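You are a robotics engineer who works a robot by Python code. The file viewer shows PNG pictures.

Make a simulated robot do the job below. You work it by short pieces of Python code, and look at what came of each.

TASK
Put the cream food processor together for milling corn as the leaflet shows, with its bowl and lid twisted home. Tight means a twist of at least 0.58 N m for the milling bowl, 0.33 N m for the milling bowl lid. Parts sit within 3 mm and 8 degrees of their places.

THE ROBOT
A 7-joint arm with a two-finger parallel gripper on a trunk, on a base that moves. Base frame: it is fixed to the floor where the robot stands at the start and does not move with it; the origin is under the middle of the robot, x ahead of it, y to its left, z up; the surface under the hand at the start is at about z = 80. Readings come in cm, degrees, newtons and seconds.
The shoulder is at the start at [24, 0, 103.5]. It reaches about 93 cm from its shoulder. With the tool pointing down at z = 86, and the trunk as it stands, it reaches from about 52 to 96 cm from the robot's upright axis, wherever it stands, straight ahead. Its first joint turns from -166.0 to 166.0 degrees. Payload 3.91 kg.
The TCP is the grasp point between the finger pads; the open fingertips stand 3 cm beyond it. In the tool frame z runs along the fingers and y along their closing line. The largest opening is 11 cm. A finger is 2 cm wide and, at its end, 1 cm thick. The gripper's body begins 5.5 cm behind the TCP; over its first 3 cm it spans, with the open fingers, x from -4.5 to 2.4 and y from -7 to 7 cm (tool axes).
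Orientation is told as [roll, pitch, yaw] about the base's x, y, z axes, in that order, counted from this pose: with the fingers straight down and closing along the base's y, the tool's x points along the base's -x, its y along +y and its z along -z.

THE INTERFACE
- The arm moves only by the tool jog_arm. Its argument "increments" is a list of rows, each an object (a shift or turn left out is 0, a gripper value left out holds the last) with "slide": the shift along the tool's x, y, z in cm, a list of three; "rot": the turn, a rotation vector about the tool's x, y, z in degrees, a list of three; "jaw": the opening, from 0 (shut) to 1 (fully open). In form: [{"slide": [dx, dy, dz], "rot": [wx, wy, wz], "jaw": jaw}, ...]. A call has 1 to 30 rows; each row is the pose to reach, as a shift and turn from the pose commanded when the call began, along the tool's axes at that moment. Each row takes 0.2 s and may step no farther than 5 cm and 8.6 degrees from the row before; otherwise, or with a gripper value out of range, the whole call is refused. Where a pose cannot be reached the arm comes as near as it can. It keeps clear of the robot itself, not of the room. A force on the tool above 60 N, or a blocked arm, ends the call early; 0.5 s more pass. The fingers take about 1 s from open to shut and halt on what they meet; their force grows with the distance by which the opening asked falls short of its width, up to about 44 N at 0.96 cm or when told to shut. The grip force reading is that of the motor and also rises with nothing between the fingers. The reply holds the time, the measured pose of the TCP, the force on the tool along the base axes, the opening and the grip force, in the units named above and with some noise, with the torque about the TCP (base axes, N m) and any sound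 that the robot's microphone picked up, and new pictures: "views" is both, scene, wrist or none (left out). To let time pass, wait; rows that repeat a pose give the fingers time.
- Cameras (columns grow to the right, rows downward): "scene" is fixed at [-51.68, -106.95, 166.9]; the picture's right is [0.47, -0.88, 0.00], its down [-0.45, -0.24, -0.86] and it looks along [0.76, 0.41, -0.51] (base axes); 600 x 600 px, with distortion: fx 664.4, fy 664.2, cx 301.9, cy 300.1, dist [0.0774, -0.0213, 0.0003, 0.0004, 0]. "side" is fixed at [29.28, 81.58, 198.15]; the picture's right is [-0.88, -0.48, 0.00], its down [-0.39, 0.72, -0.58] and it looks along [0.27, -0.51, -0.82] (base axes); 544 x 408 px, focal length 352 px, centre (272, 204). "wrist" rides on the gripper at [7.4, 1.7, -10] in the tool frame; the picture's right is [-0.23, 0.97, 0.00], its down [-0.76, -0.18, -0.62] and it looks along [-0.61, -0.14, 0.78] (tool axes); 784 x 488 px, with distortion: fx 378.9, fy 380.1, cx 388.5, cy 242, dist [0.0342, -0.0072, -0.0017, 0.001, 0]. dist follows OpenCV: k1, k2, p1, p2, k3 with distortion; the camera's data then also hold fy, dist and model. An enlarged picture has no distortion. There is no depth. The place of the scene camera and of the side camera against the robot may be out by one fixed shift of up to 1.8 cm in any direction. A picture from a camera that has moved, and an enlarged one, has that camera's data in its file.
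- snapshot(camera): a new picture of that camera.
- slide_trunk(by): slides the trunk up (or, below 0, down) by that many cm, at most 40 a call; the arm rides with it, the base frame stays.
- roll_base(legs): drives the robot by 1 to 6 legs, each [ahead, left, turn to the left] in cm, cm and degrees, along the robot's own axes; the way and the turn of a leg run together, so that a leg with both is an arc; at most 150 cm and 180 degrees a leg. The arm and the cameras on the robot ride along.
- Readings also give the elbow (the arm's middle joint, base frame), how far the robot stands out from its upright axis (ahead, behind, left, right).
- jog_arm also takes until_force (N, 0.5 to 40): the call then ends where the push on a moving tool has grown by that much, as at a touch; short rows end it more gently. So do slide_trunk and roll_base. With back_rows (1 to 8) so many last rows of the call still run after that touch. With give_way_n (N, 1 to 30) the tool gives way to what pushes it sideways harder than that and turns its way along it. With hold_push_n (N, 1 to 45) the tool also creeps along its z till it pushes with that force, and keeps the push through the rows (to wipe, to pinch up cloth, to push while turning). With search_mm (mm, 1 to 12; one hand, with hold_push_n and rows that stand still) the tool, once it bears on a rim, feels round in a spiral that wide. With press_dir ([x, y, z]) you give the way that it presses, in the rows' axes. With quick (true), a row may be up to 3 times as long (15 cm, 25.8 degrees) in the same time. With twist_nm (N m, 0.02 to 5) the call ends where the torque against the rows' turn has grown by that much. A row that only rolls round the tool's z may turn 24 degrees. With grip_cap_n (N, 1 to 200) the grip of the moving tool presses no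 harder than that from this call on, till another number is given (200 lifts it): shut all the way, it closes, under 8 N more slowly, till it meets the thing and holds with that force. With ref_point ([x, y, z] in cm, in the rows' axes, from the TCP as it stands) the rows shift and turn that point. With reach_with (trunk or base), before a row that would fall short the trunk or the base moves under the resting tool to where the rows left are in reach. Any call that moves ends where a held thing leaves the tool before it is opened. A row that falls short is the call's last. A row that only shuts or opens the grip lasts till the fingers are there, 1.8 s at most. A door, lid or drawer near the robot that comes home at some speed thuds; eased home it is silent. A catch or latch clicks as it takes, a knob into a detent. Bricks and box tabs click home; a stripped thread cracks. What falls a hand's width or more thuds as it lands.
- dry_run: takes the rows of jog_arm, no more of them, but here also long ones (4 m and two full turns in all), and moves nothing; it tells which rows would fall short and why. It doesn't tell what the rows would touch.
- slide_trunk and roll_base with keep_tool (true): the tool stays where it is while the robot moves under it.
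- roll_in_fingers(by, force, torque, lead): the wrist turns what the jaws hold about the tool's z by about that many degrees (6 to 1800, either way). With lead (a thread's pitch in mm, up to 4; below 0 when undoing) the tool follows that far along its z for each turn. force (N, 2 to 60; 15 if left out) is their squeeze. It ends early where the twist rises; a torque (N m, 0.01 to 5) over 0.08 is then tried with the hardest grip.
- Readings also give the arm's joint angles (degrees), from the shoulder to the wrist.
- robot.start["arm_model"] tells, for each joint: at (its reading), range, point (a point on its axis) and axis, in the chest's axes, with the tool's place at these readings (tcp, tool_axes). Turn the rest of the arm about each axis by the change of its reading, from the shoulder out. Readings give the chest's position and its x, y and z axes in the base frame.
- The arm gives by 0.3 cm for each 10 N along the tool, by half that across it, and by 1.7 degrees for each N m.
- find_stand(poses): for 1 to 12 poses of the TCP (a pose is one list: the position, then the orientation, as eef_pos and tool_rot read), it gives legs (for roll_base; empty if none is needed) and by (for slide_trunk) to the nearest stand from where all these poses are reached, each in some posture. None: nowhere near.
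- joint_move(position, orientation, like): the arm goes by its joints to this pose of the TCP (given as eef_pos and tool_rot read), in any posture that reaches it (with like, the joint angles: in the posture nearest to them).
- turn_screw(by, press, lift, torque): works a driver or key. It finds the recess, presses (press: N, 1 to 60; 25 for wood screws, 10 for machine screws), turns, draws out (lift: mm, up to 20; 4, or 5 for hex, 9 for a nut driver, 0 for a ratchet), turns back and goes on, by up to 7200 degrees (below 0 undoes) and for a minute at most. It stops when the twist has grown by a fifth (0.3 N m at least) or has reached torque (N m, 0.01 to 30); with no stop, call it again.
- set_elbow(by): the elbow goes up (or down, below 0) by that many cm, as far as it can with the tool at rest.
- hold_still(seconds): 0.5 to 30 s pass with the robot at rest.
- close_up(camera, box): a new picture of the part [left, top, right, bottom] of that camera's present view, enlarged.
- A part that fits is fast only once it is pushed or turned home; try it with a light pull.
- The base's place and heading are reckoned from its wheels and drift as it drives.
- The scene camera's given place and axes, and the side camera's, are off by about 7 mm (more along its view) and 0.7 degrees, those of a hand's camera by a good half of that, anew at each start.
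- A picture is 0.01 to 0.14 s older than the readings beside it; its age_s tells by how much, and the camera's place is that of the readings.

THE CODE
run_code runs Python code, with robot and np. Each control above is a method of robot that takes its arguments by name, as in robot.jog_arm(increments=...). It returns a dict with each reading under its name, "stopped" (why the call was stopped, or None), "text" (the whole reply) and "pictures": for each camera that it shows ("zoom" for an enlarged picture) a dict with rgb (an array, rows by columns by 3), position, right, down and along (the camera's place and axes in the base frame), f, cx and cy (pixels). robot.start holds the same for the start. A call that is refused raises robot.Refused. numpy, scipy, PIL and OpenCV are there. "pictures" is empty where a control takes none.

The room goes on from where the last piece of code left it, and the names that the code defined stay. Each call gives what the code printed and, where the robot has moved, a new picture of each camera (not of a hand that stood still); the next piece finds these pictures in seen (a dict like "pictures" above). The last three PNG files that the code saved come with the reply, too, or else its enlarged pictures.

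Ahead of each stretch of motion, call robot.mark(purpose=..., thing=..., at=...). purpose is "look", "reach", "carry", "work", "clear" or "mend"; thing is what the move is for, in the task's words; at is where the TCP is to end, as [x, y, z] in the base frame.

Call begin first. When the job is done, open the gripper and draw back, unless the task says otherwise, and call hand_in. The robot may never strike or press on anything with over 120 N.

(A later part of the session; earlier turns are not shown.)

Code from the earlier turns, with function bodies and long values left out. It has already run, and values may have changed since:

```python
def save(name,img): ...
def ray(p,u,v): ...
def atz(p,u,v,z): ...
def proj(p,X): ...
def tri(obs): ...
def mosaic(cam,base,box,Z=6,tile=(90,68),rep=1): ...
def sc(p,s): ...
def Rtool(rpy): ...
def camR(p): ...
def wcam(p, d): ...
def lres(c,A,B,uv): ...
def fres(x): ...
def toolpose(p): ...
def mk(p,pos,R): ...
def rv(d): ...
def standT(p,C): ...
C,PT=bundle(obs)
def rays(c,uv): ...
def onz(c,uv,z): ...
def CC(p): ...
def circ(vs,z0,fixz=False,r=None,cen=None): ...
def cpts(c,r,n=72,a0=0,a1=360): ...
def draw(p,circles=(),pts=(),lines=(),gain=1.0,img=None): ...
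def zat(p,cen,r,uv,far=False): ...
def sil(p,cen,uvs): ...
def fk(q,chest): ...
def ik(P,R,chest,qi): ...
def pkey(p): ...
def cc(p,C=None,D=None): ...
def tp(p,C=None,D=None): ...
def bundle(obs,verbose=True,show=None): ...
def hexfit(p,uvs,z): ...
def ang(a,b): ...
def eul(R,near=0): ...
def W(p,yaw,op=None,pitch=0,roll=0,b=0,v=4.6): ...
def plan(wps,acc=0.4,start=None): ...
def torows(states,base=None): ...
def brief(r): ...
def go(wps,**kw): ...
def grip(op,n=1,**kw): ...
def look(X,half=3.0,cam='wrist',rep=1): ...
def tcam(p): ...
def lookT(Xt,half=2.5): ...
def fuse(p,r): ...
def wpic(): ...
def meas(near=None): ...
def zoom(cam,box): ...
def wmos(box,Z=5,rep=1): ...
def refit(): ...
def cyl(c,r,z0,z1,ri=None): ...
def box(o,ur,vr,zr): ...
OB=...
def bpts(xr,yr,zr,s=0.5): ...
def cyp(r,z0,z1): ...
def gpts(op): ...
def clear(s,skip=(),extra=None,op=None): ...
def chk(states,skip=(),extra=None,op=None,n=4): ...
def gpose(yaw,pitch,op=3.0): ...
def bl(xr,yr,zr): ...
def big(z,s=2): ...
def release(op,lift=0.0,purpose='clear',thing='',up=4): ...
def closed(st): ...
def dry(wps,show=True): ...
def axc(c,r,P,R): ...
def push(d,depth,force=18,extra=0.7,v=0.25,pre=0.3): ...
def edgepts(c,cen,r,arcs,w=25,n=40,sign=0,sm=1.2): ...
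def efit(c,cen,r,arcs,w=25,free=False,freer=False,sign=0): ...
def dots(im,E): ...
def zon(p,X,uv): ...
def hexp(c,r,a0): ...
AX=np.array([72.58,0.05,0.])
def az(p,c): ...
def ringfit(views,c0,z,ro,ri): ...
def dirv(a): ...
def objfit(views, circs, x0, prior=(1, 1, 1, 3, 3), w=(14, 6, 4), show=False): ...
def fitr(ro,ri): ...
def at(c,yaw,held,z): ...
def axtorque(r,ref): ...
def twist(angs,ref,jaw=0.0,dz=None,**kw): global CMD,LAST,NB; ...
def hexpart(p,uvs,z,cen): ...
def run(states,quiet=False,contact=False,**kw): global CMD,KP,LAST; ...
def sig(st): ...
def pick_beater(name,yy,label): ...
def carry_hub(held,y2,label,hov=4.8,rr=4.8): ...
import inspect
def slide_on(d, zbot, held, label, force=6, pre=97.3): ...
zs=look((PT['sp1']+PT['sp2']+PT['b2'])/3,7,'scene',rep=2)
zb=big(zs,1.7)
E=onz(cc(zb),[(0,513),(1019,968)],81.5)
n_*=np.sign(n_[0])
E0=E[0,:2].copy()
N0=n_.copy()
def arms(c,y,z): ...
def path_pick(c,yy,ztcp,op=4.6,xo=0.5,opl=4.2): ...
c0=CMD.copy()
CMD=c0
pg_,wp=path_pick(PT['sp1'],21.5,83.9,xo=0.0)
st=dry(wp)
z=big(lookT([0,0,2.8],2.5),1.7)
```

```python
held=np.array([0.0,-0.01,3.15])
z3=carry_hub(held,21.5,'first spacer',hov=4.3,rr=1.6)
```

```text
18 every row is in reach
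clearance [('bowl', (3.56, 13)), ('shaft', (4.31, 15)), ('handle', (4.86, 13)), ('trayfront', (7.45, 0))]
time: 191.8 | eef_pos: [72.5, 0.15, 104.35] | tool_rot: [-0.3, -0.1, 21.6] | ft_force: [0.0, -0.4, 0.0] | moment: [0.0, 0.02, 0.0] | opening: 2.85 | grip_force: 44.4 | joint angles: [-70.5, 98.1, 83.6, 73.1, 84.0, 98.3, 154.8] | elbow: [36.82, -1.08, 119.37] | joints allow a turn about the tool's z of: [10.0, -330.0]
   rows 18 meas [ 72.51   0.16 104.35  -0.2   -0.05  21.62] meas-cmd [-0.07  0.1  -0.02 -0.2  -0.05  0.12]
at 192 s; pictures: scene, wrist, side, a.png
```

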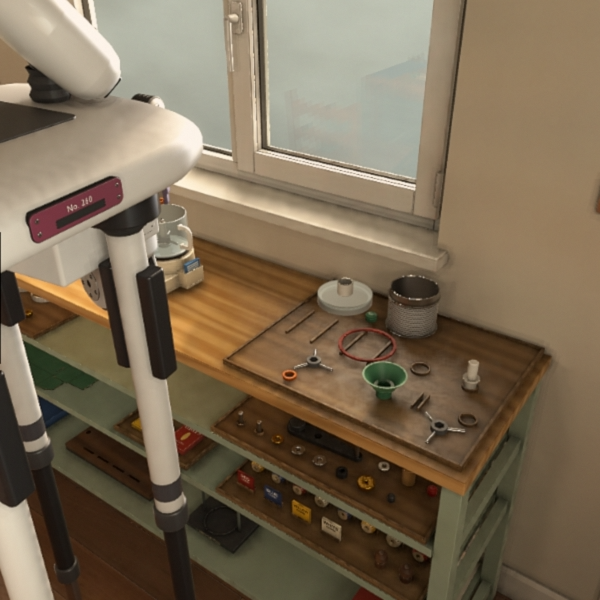

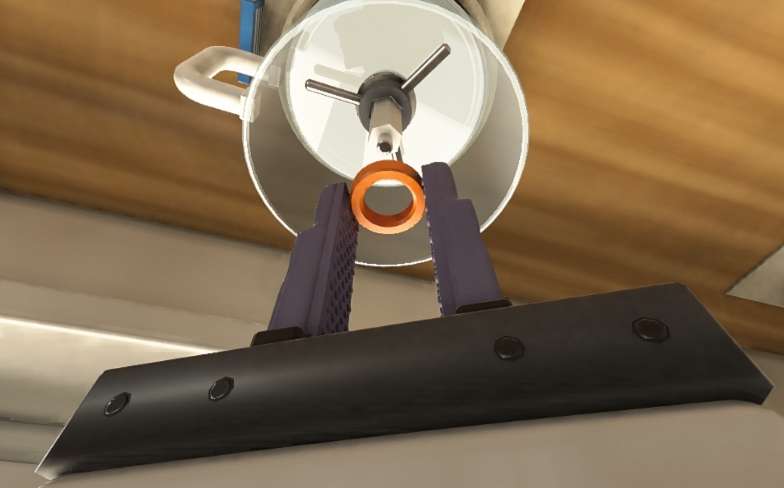

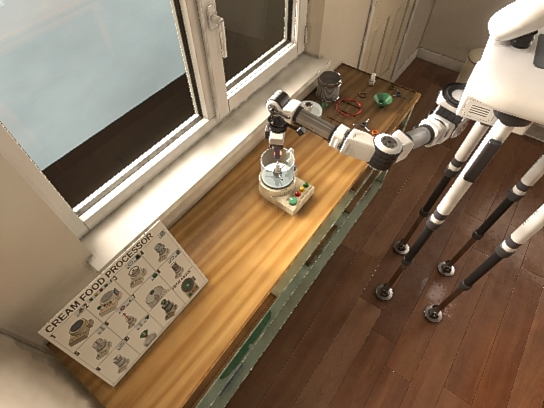

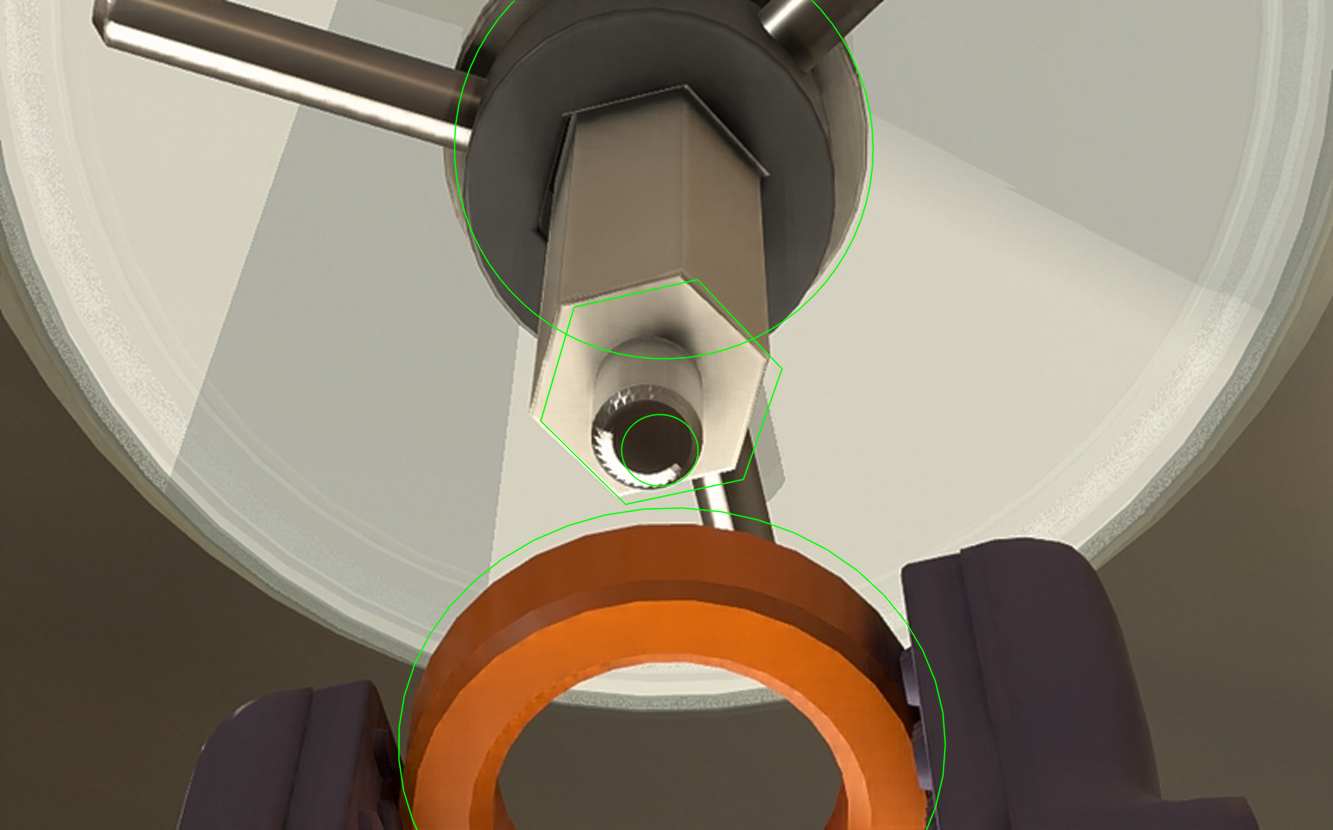

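```python
def shaft_d(z3,verts,held,zt=95.88):
    h=hexpart(tcam(z3),verts,CMD[2]-zt,held[:2]);print('tool-frame hex',h)
    return (Rtool(CMD[3:6])@np.r_[h[0][:2]-held[:2],0])[:2],h
def slide_on(d,zbot,held,pre=97.3,dy=0):
    hb=CMD[2]-held[2]
    y=CMD[5]+dy;p=CMD[:3]+[d[0],d[1],0]+Rtool(CMD[3:6])@held-Rtool([0,0,y])@held
    dz=lambda z: p+[0,0,z-hb]
    wps=[W(dz(pre+0.9),y,b=0.6,v=2.0),W(dz(95.5),y,v=0.5),W(dz(max(zbot+0.5,min(95.4,zbot+0.5))),y,v=0.5),W(dz(zbot-0.35),y,v=0.3)] if zbot<94.9 else [W(dz(pre+0.9),y,b=0.6,v=2.0),W(dz(zbot+0.5),y,v=0.5),W(dz(zbot-0.35),y,v=0.3)]
    st=dry(wps); chk(st,n=3,op=3.0)
    return st
d,h=shaft_d(z3,[(561,303),(683,273),(768,357),(733,468),(620,496),(530,411)],held);print(d,CMD)
assert np.linalg.norm(d)<0.35
st=slide_on(d,92.0,held)
robot.mark(purpose='carry',thing='first spacer',at=list(st[-1][:3]))
r=run(st,until_force=6,contact=True)
P,R=tp(wpic());print('bottom',P+R@np.array(held))
z=big(lookT([0,0,2],3.0),1.7)
save('a.png',draw(tcam(z),lines=[cpts(held,1.58),cpts(held+[0,0,1.28],1.58)],gain=1.3))
```

```text
tool-frame hex (array([ 0.01, -0.17, 29.03,  0.9 ]), 0.012)
[ 0.05 -0.15] [ 72.56   0.08 104.37  -0.    -0.    21.51   0.  ]
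17 every row is in reach
clearance [('shaft', (0.42, 4)), ('bowl', (2.1, 16)), ('disc', (2.9, 16))]
time: 196.3 | eef_pos: [72.51, -0.07, 94.9] | tool_rot: [-0.2, -0.2, 21.7] | ft_force: [0.0, -0.4, 5.1] | moment: [0.06, -0.01, 0.0] | opening: 2.85 | grip_force: 44.2 | joint angles: [-71.4, 91.2, 89.0, 76.2, 89.1, 91.0, 153.4] | elbow: [36.41, -0.69, 114.67] | joints allow a turn about the tool's z of: [10.0, -320.0]
   rows 17 meas [72.53 -0.06 94.9  -0.12 -0.17 21.71] meas-cmd [-0.07  0.02  0.1  -0.12 -0.17  0.2 ]
bottom [72.55 -0.07 91.75]
at 196 s; pictures: scene, wrist, side, a.png
```

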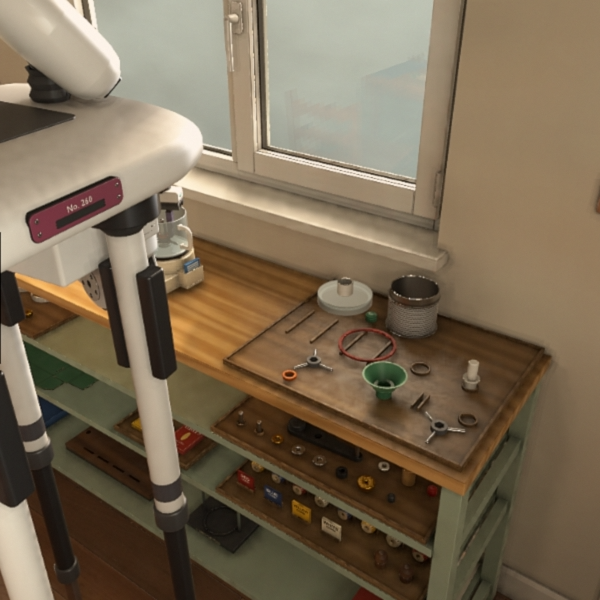

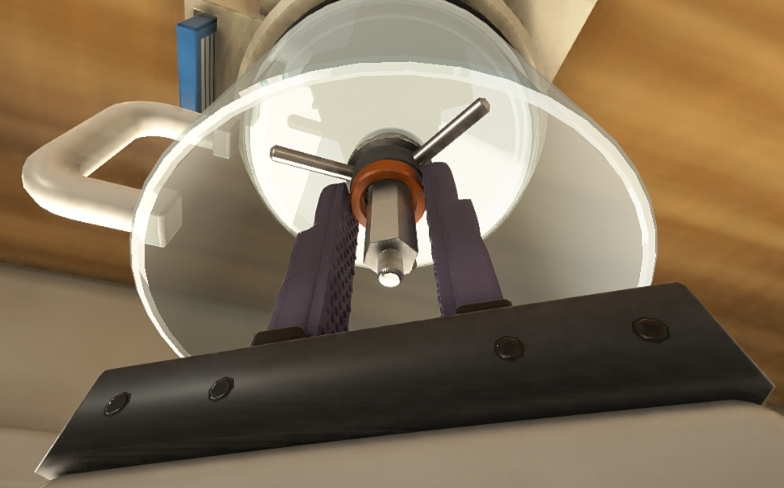

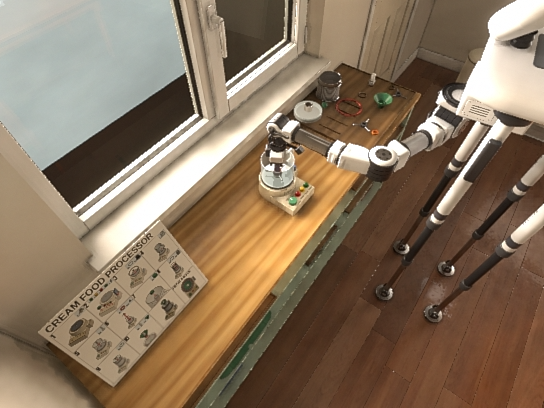

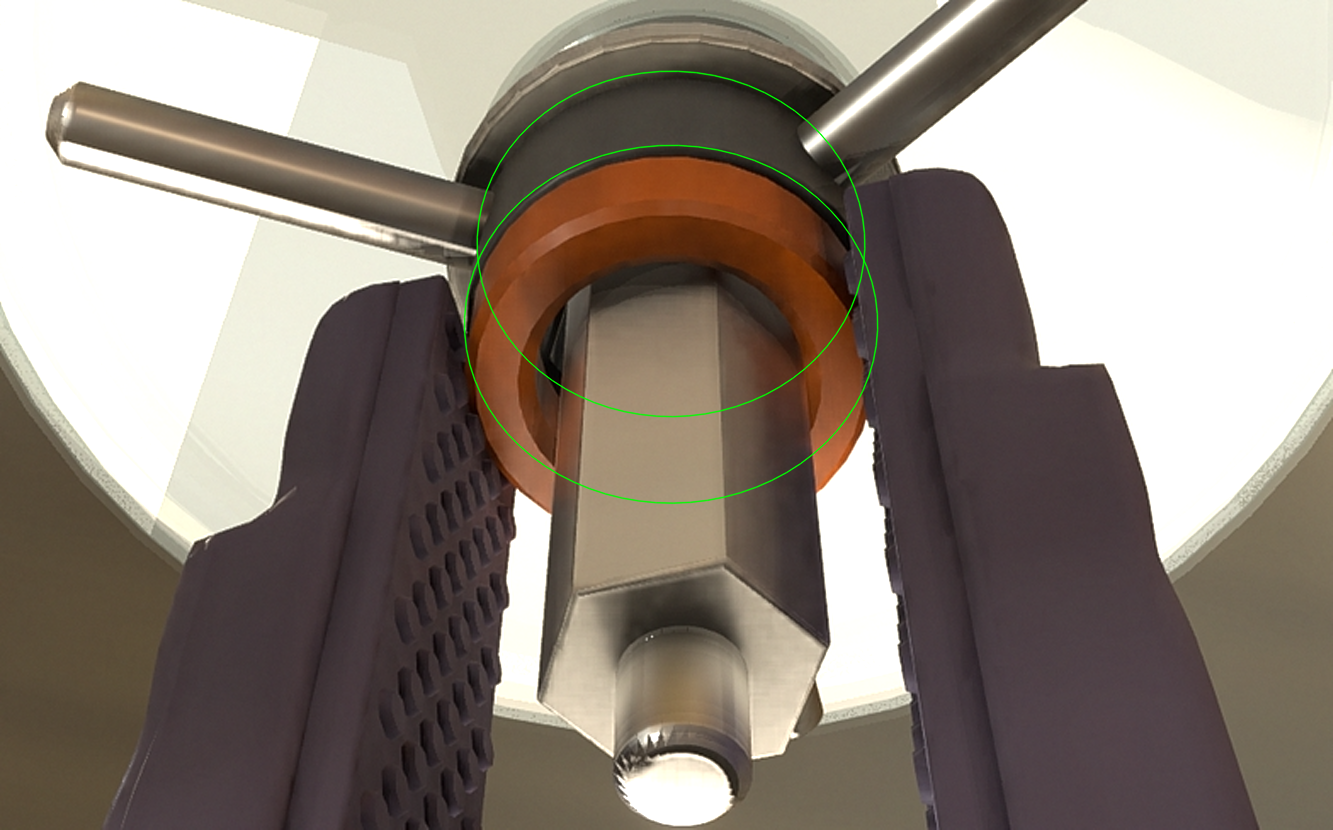

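```python
release(4.0,0.15,thing='first spacer',up=10)
z=pick_beater('b2',21.4,'second beater')
```

```text
21 every row is in reach
clearance [('b2', (0.32, 19)), ('floor', (0.54, 19)), ('b2h', (0.61, 19)), ('shaft', (0.92, 0))]
sigma [0.04 0.04 0.04 0.02 0.02 0.04]
time: 202.7 | eef_pos: [54.33, -53.71, 84.18] | tool_rot: [-0.1, 0.1, 21.4] | ft_force: [-0.6, 0.4, -0.1] | mean force: [-0.05, -0.12, 0.22] | moment: [-0.03, -0.02, 0.0] | opening: 3.1 | grip_force: 44.3 | joint angles: [-30.1, 91.5, 104.1, 125.1, 97.0, 77.6, 63.0] | elbow: [54.71, -18.32, 112.55] | joints allow a turn about the tool's z of: [110.0, -240.0]
   rows 23 meas [ 54.34 -53.71  84.19  -0.05   0.09  21.36] meas-cmd [-0.03 -0.08 -0.07 -0.05  0.09 -0.04]
at 203 s; pictures: scene, wrist, side, a.png
```

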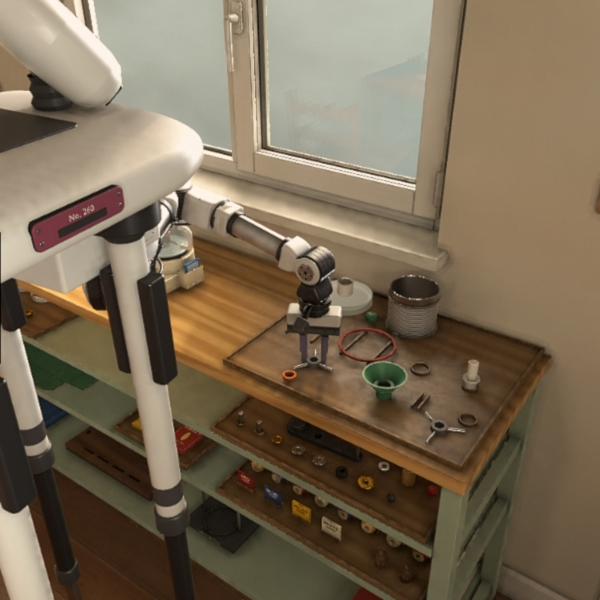

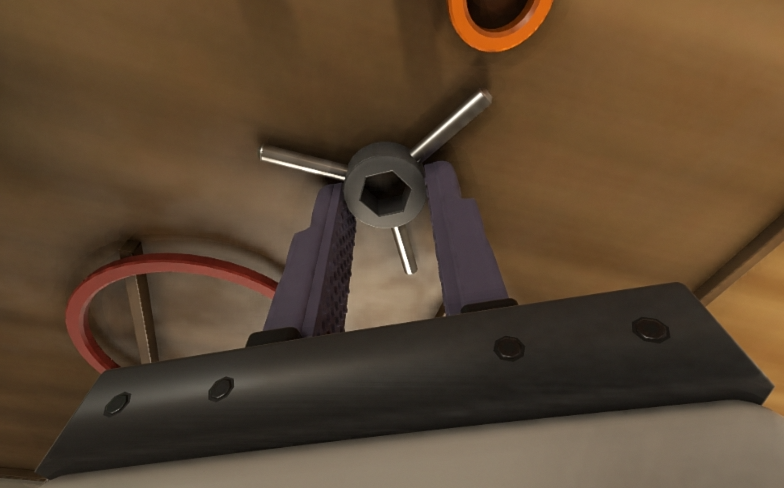

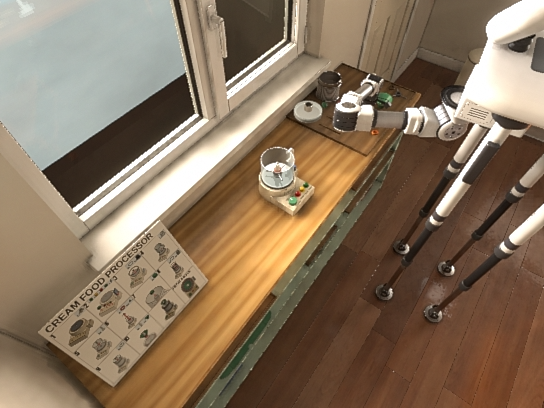

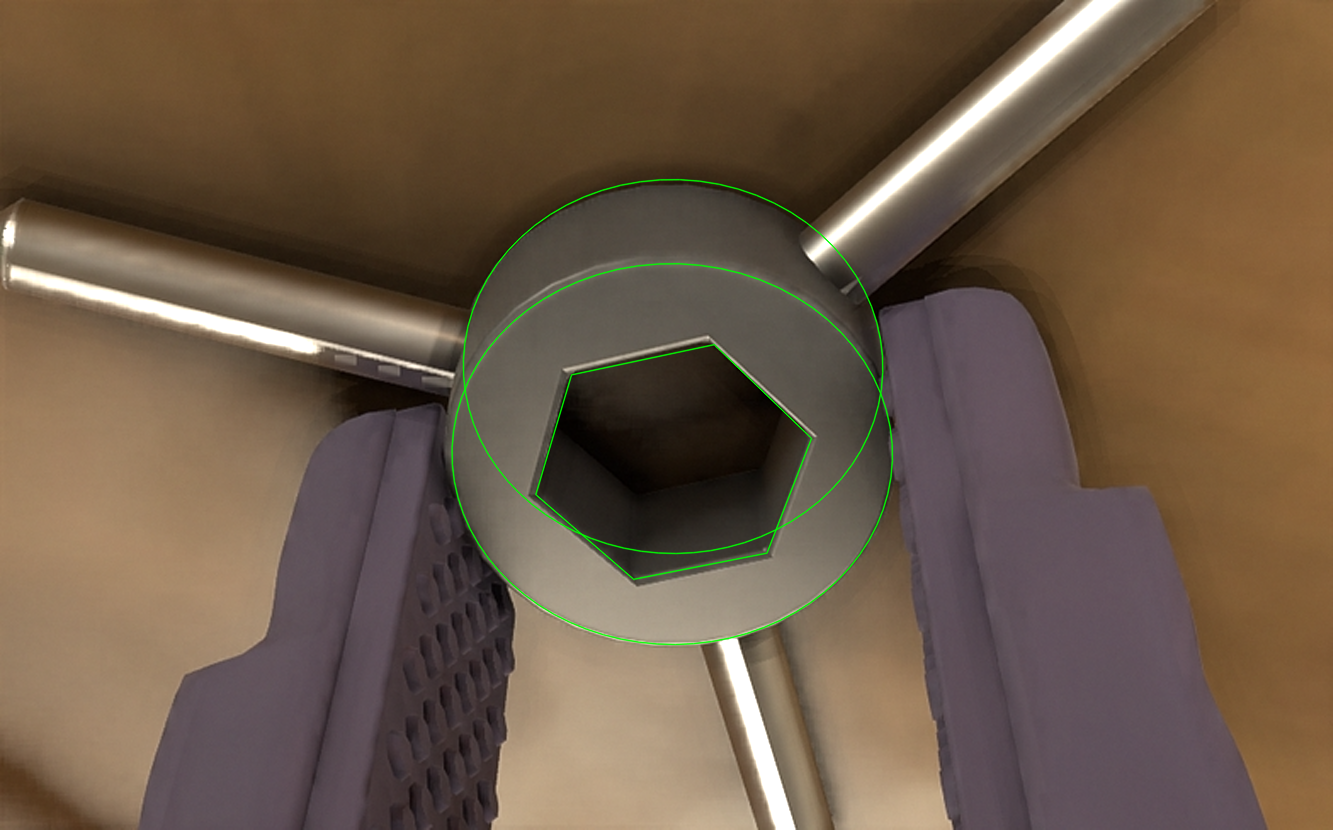

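```python
del OB['b2'],OB['b2h']
hx=hexpart(tcam(z),[(564,370),(709,337),(816,436),(772,557),(637,587),(528,496)],2.24,[.5,0]);print(hx)
held=np.array([hx[0][0],hx[0][1],3.46]);y2=22.0+((hx[0][2]+60)%60-30);print(held,y2)
z3=carry_hub(held,y2,'second beater')
```

```text
(array([ 0.51, -0.  , 28.92,  1.05]), 0.014)
[ 0.51 -0.    3.46] 20.920688108704
19 every row is in reach
clearance [('bowl', (3.67, 15)), ('shaft', (4.8, 16)), ('handle', (4.97, 15)), ('rring', (7.18, 0))]
time: 207.0 | eef_pos: [72.88, 0.26, 105.0] | tool_rot: [-0.1, -0.1, 20.7] | ft_force: [1.4, -0.5, -1.0] | moment: [-0.01, -0.02, 0.02] | opening: 3.1 | grip_force: 43.6 | joint angles: [-69.4, 99.3, 82.6, 70.8, 83.5, 99.7, 156.5] | elbow: [37.34, -1.41, 118.84] | joints allow a turn about the tool's z of: [10.0, -340.0]
   rows 19 meas [ 72.88   0.26 105.01  -0.14  -0.12  20.75] meas-cmd [-0.18  0.02 -0.17 -0.14 -0.12 -0.17]
at 207 s; pictures: scene, wrist, side, a.png
```

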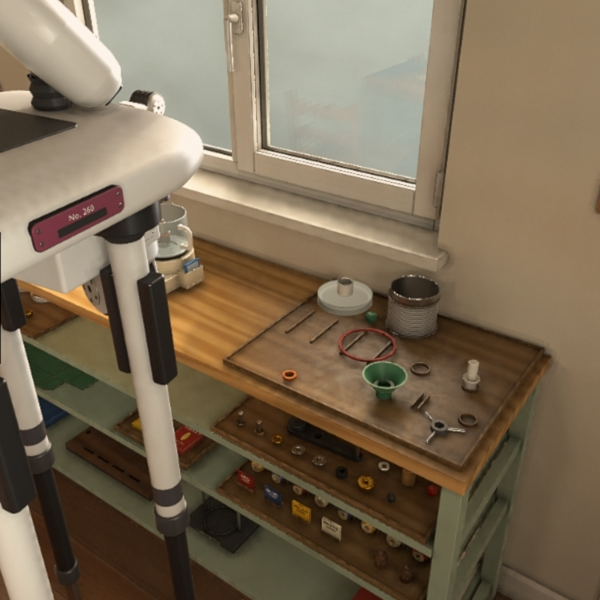

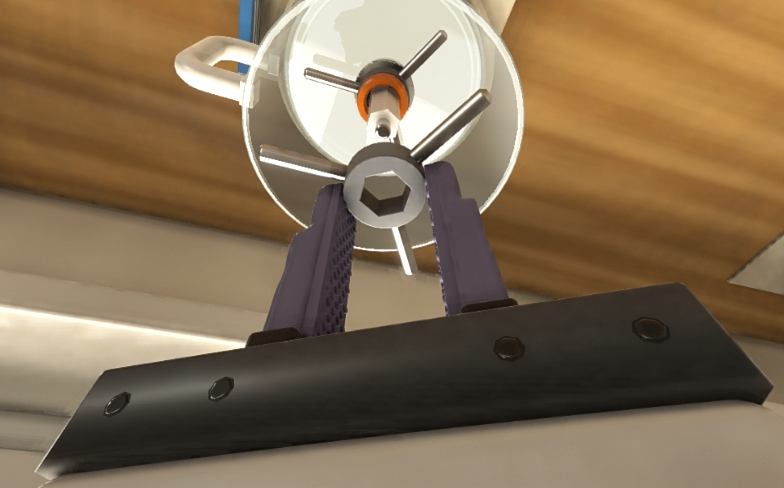

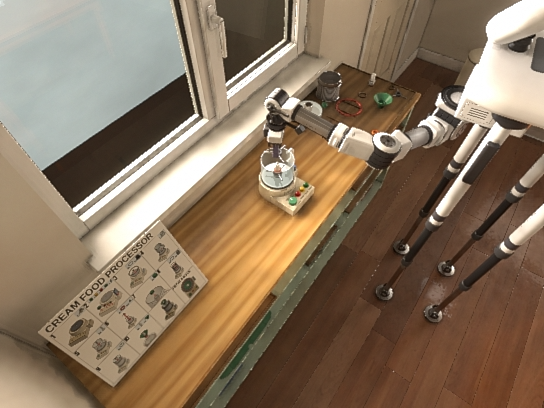

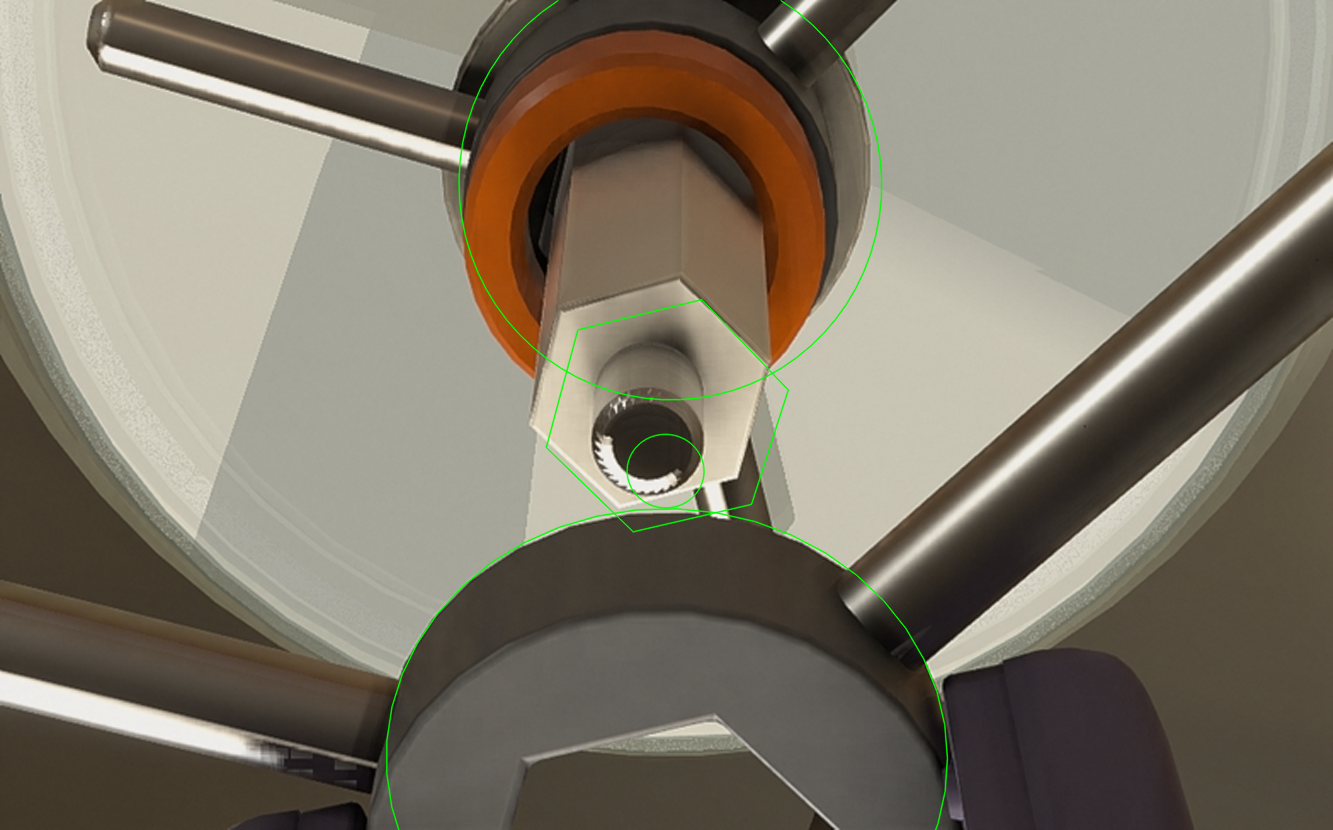

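```python
d,h=shaft_d(z3,[(559,311),(681,277),(770,365),(737,477),(620,508),(530,425)],held,zt=95.85);print(d,CMD)
assert np.linalg.norm(d)<0.35
dy=-((h[0][2]-hx[0][2]+30)%60-30);print('dy',dy)
st=slide_on(d,92.7,held,dy=float(np.clip(dy,-2,2)))
robot.mark(purpose='carry',thing='second beater',at=list(st[-1][:3]))
r=run(st,until_force=6,contact=True)
P,R=tp(wpic());print('bottom',P+R@np.array(held))
z=big(lookT([0.5,0,2],3.5),1.7)
save('a.png',draw(tcam(z),lines=[cpts(held,1.58),cpts(held+[0,0,.75],1.58)],gain=1.3))
```

```text
tool-frame hex (array([ 0.47, -0.17, 28.09,  0.91]), 0.009)
[ 0.1  -0.14] [ 73.03   0.24 105.15  -0.    -0.    20.93   0.  ]
dy 0.8290579383519265
16 every row is in reach
clearance [('shaft', (0.4, 11)), ('bowl', (2.7, 15)), ('disc', (3.91, 15))]
time: 211.9 | eef_pos: [73.1, 0.1, 96.06] | tool_rot: [-0.1, -0.3, 21.8] | ft_force: [0.0, 0.3, -0.3] | moment: [0.0, -0.01, 0.01] | opening: 3.1 | grip_force: 43.6 | joint angles: [-70.4, 92.7, 87.6, 74.4, 88.0, 92.9, 154.0] | elbow: [36.76, -0.86, 114.4] | joints allow a turn about the tool's z of: [10.0, -330.0] | stopped in row 16: the force on the tool changed by as much as was asked; the commanded pose now lies on the row's line, as far along as the tool got
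   rows 16 meas [73.1   0.09 96.06 -0.08 -0.22 21.8 ] meas-cmd [-0.03 -0.01  0.25 -0.08 -0.22  0.04]
bottom [72.64 -0.1  92.59]
at 212 s; pictures: scene, wrist, side, a.png
```

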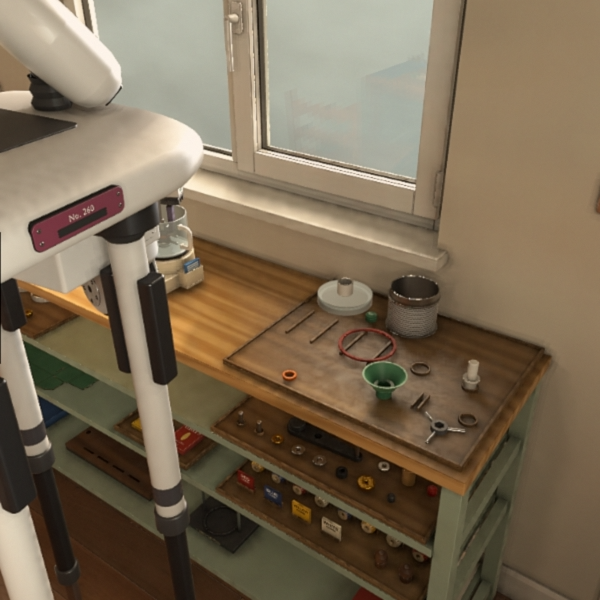

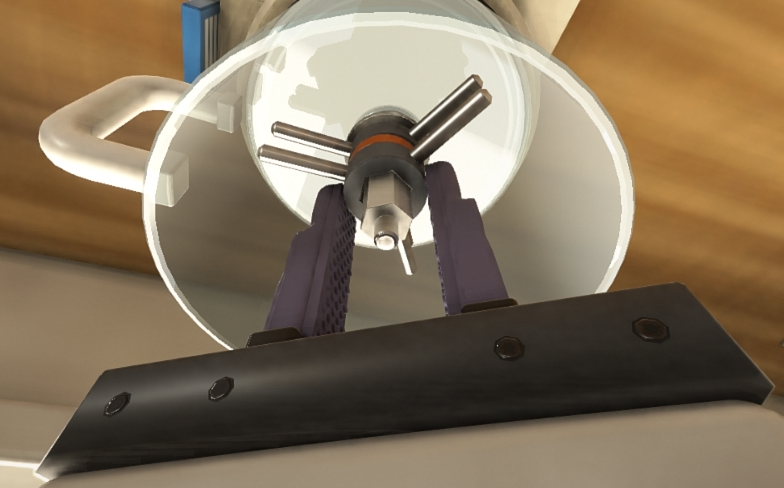

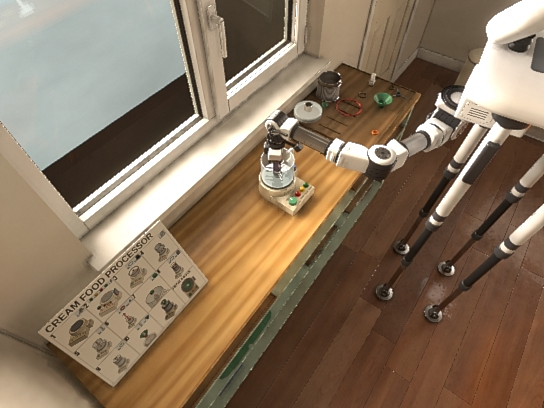

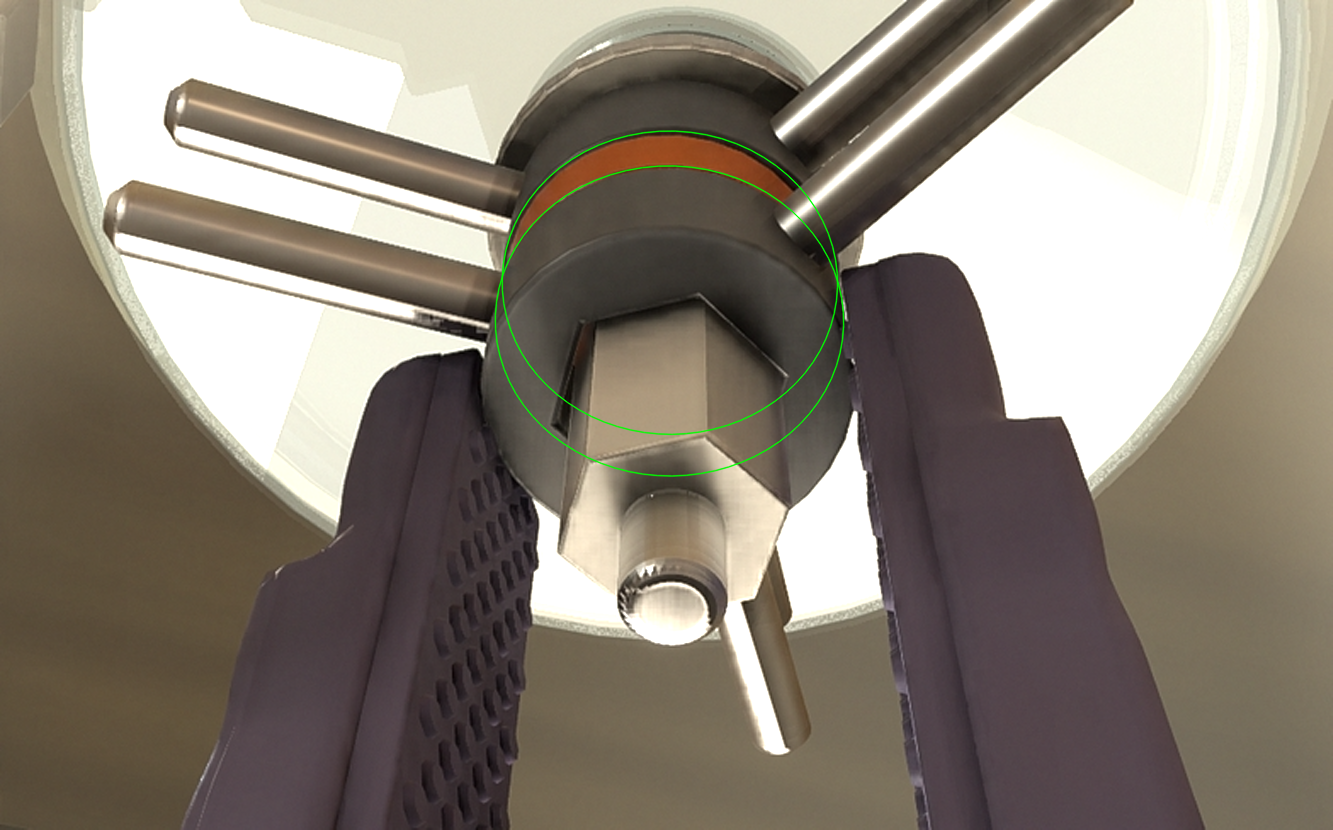

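```python
del OB['sp2']
release(4.2,0.0,thing='second beater',up=10)
pg_,wp=path_pick(PT['sp2'],21.5,83.9,xo=0.0)
st=dry(wp);chk(st[1:],n=6);print(sig(st))
robot.mark(purpose='reach',thing='second spacer',at=list(pg_))
r=run(closed(st))
z=big(lookT([0,0,2.8],2.5),1.7)
save('a.png',draw(tcam(z),lines=[cpts([0,0,2.38],1.42),cpts([0,0,3.1],1.47),cpts([0,0,2.38],1.05)],gain=1.1))
```

```text
21 every row is in reach
clearance [('floor', (0.18, 19)), ('trayfront', (1.18, 18)), ('shaft', (1.41, 0)), ('bowl', (2.61, 0)), ('handle', (4.11, 3)), ('disc', (9.05, 0))]
[0.3  0.19 0.25 0.2  0.2  0.3 ]
time: 217.9 | eef_pos: [47.23, -51.45, 83.87] | tool_rot: [-0.1, 0.0, 21.2] | ft_force: [-0.7, 1.5, 0.1] | mean force: [-0.03, 0.02, -0.27] | moment: [0.02, -0.02, -0.03] | opening: 2.87 | grip_force: 43.8 | joint angles: [-31.8, 95.2, 107.9, 137.9, 100.0, 74.1, 52.0] | elbow: [53.87, -17.4, 114.98] | joints allow a turn about the tool's z of: [120.0, -230.0]
   rows 23 meas [ 47.24 -51.44  83.89  -0.08   0.06  21.23] meas-cmd [-0.07  0.   -0.01 -0.08  0.06 -0.27]
at 218 s; pictures: scene, wrist, side, a.png
```

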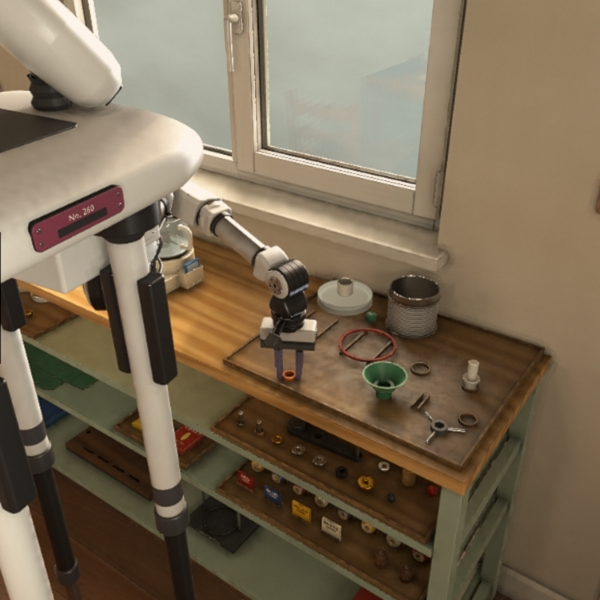

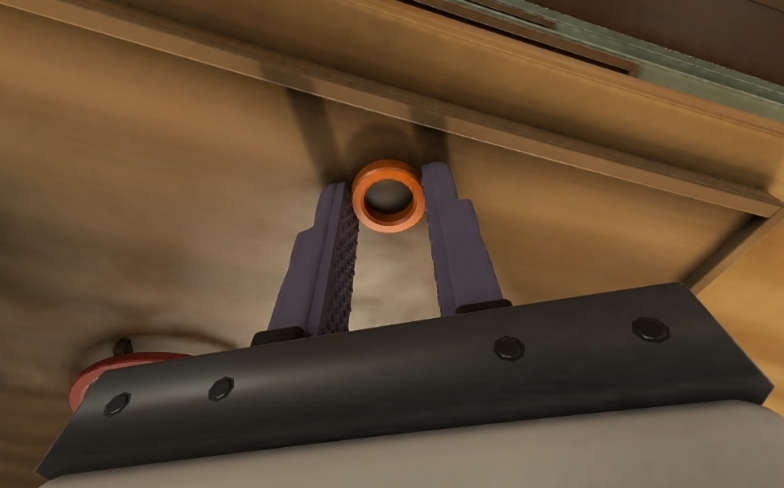

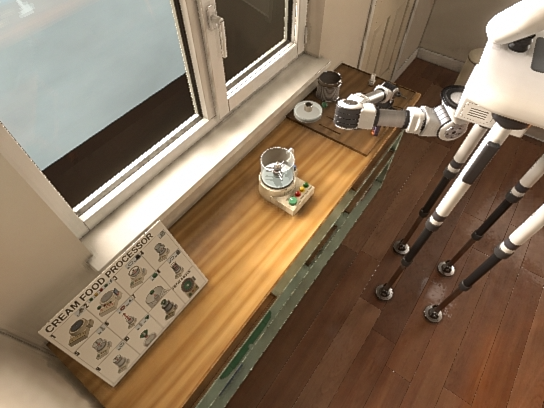

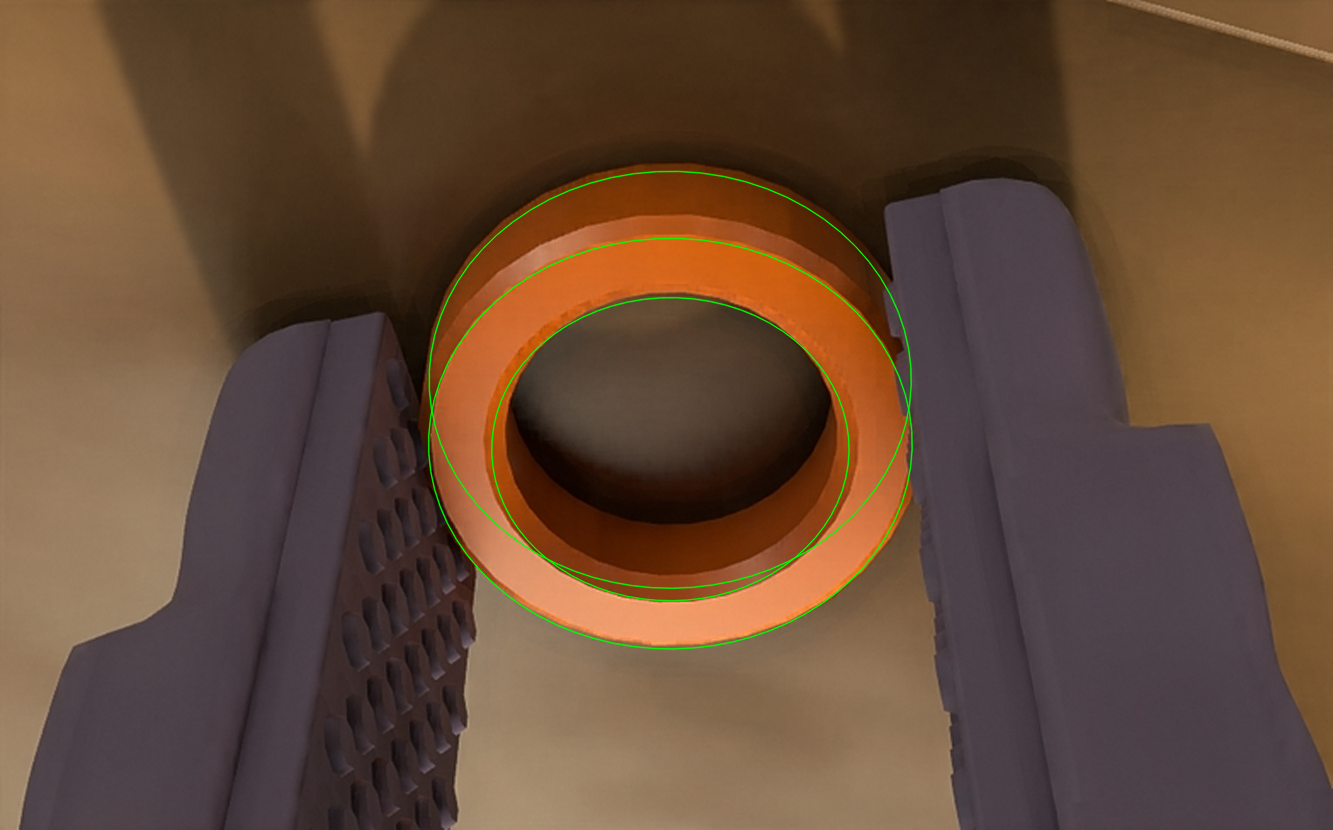

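```python
held=np.array([0.02,0.01,3.15]);AX0=AX.copy();AX=np.array([72.6,-0.06,0.])
z3=carry_hub(held,21.5,'second spacer',hov=4.4,rr=1.6)
```

```text
19 every row is in reach
clearance [('bowl', (3.64, 14)), ('shaft', (4.39, 16)), ('handle', (4.96, 14)), ('trayfront', (7.46, 0))]
time: 222.4 | eef_pos: [72.69, -0.07, 104.48] | tool_rot: [0.0, 0.0, 21.7] | ft_force: [-0.2, -0.3, 0.1] | moment: [0.0, -0.02, -0.01] | opening: 2.87 | grip_force: 43.7 | joint angles: [-69.8, 99.6, 83.6, 71.9, 82.6, 99.0, 155.1] | elbow: [37.39, -1.08, 118.83] | joints allow a turn about the tool's z of: [10.0, -330.0]
   rows 19 meas [ 72.7   -0.05 104.49  -0.07   0.07  21.63] meas-cmd [ 0.08  0.01  0.02 -0.07  0.07  0.13]
at 222 s; pictures: scene, wrist, side, a.png
```

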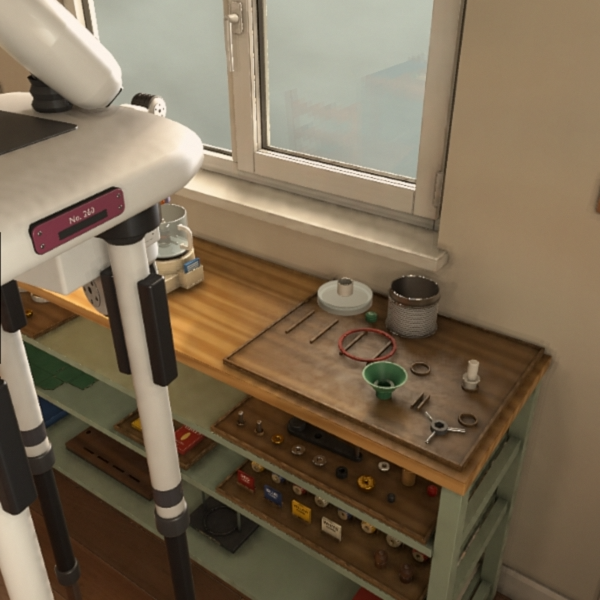

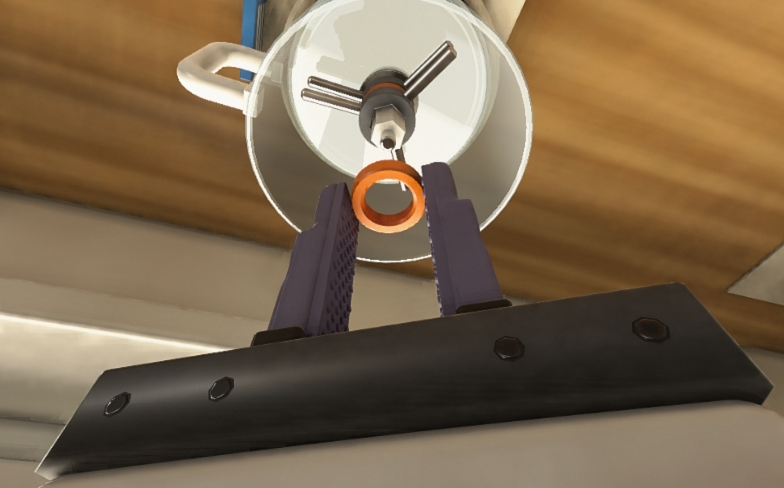

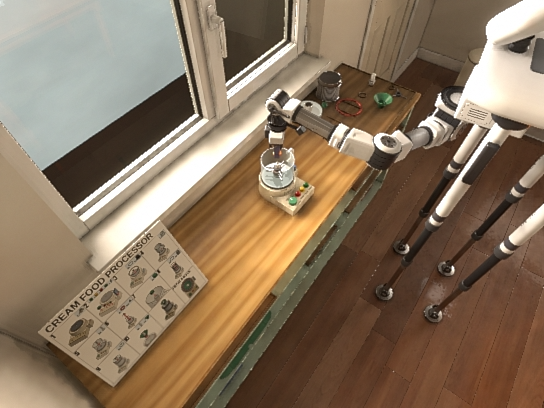

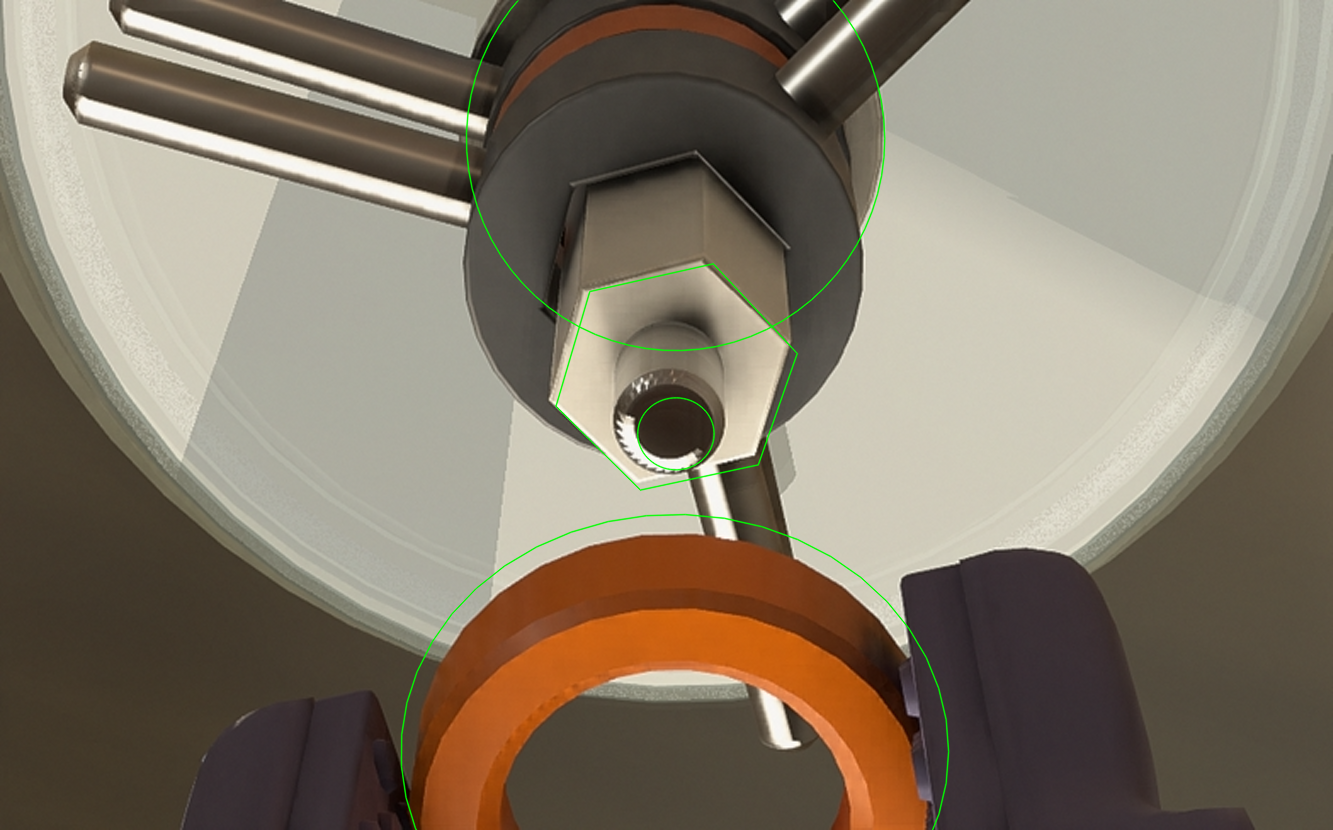

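```python
d,h=shaft_d(z3,[(582,289),(704,260),(790,345),(755,455),(637,482),(549,400)],held,zt=95.85);print(d,CMD)
assert np.linalg.norm(d)<0.35
st=slide_on(d,93.85,held)
robot.mark(purpose='carry',thing='second spacer',at=list(st[-1][:3]))
r=run(st,until_force=6,contact=True)
P,R=tp(wpic());print('bottom',P+R@np.array(held))
z=big(lookT([0,0,2.5],3.0),1.7)
save('a.png',draw(tcam(z),lines=[cpts(held,1.58),cpts(held+[0,0,1.25],1.58)],gain=1.3))
```

```text
tool-frame hex (array([ 0.1,  0. , 29.2,  0.9]), 0.011)
[-0.07 -0.04] [ 72.66  -0.06 104.47   0.     0.02  21.5    0.  ]
13 every row is in reach
clearance [('shaft', (0.41, 4)), ('bowl', (2.89, 7)), ('handle', (3.83, 12))]
time: 226.5 | eef_pos: [72.51, -0.22, 97.03] | tool_rot: [0.0, 0.0, 21.7] | ft_force: [0.0, 0.7, 1.6] | moment: [-0.02, 0.0, 0.01] | opening: 2.87 | grip_force: 43.8 | joint angles: [-71.2, 94.2, 87.6, 75.6, 86.4, 93.4, 153.6] | elbow: [36.57, -0.77, 115.28] | joints allow a turn about the tool's z of: [10.0, -330.0] | stopped in row 13: the force on the tool changed by as much as was asked; the commanded pose now lies on the row's line, as far along as the tool got
   rows 13 meas [72.52 -0.2  97.05 -0.03  0.04 21.74] meas-cmd [-0.07 -0.11  0.4  -0.03  0.04  0.24]
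bottom [72.49 -0.2  93.9 ]
at 227 s; pictures: scene, wrist, side, a.png
```

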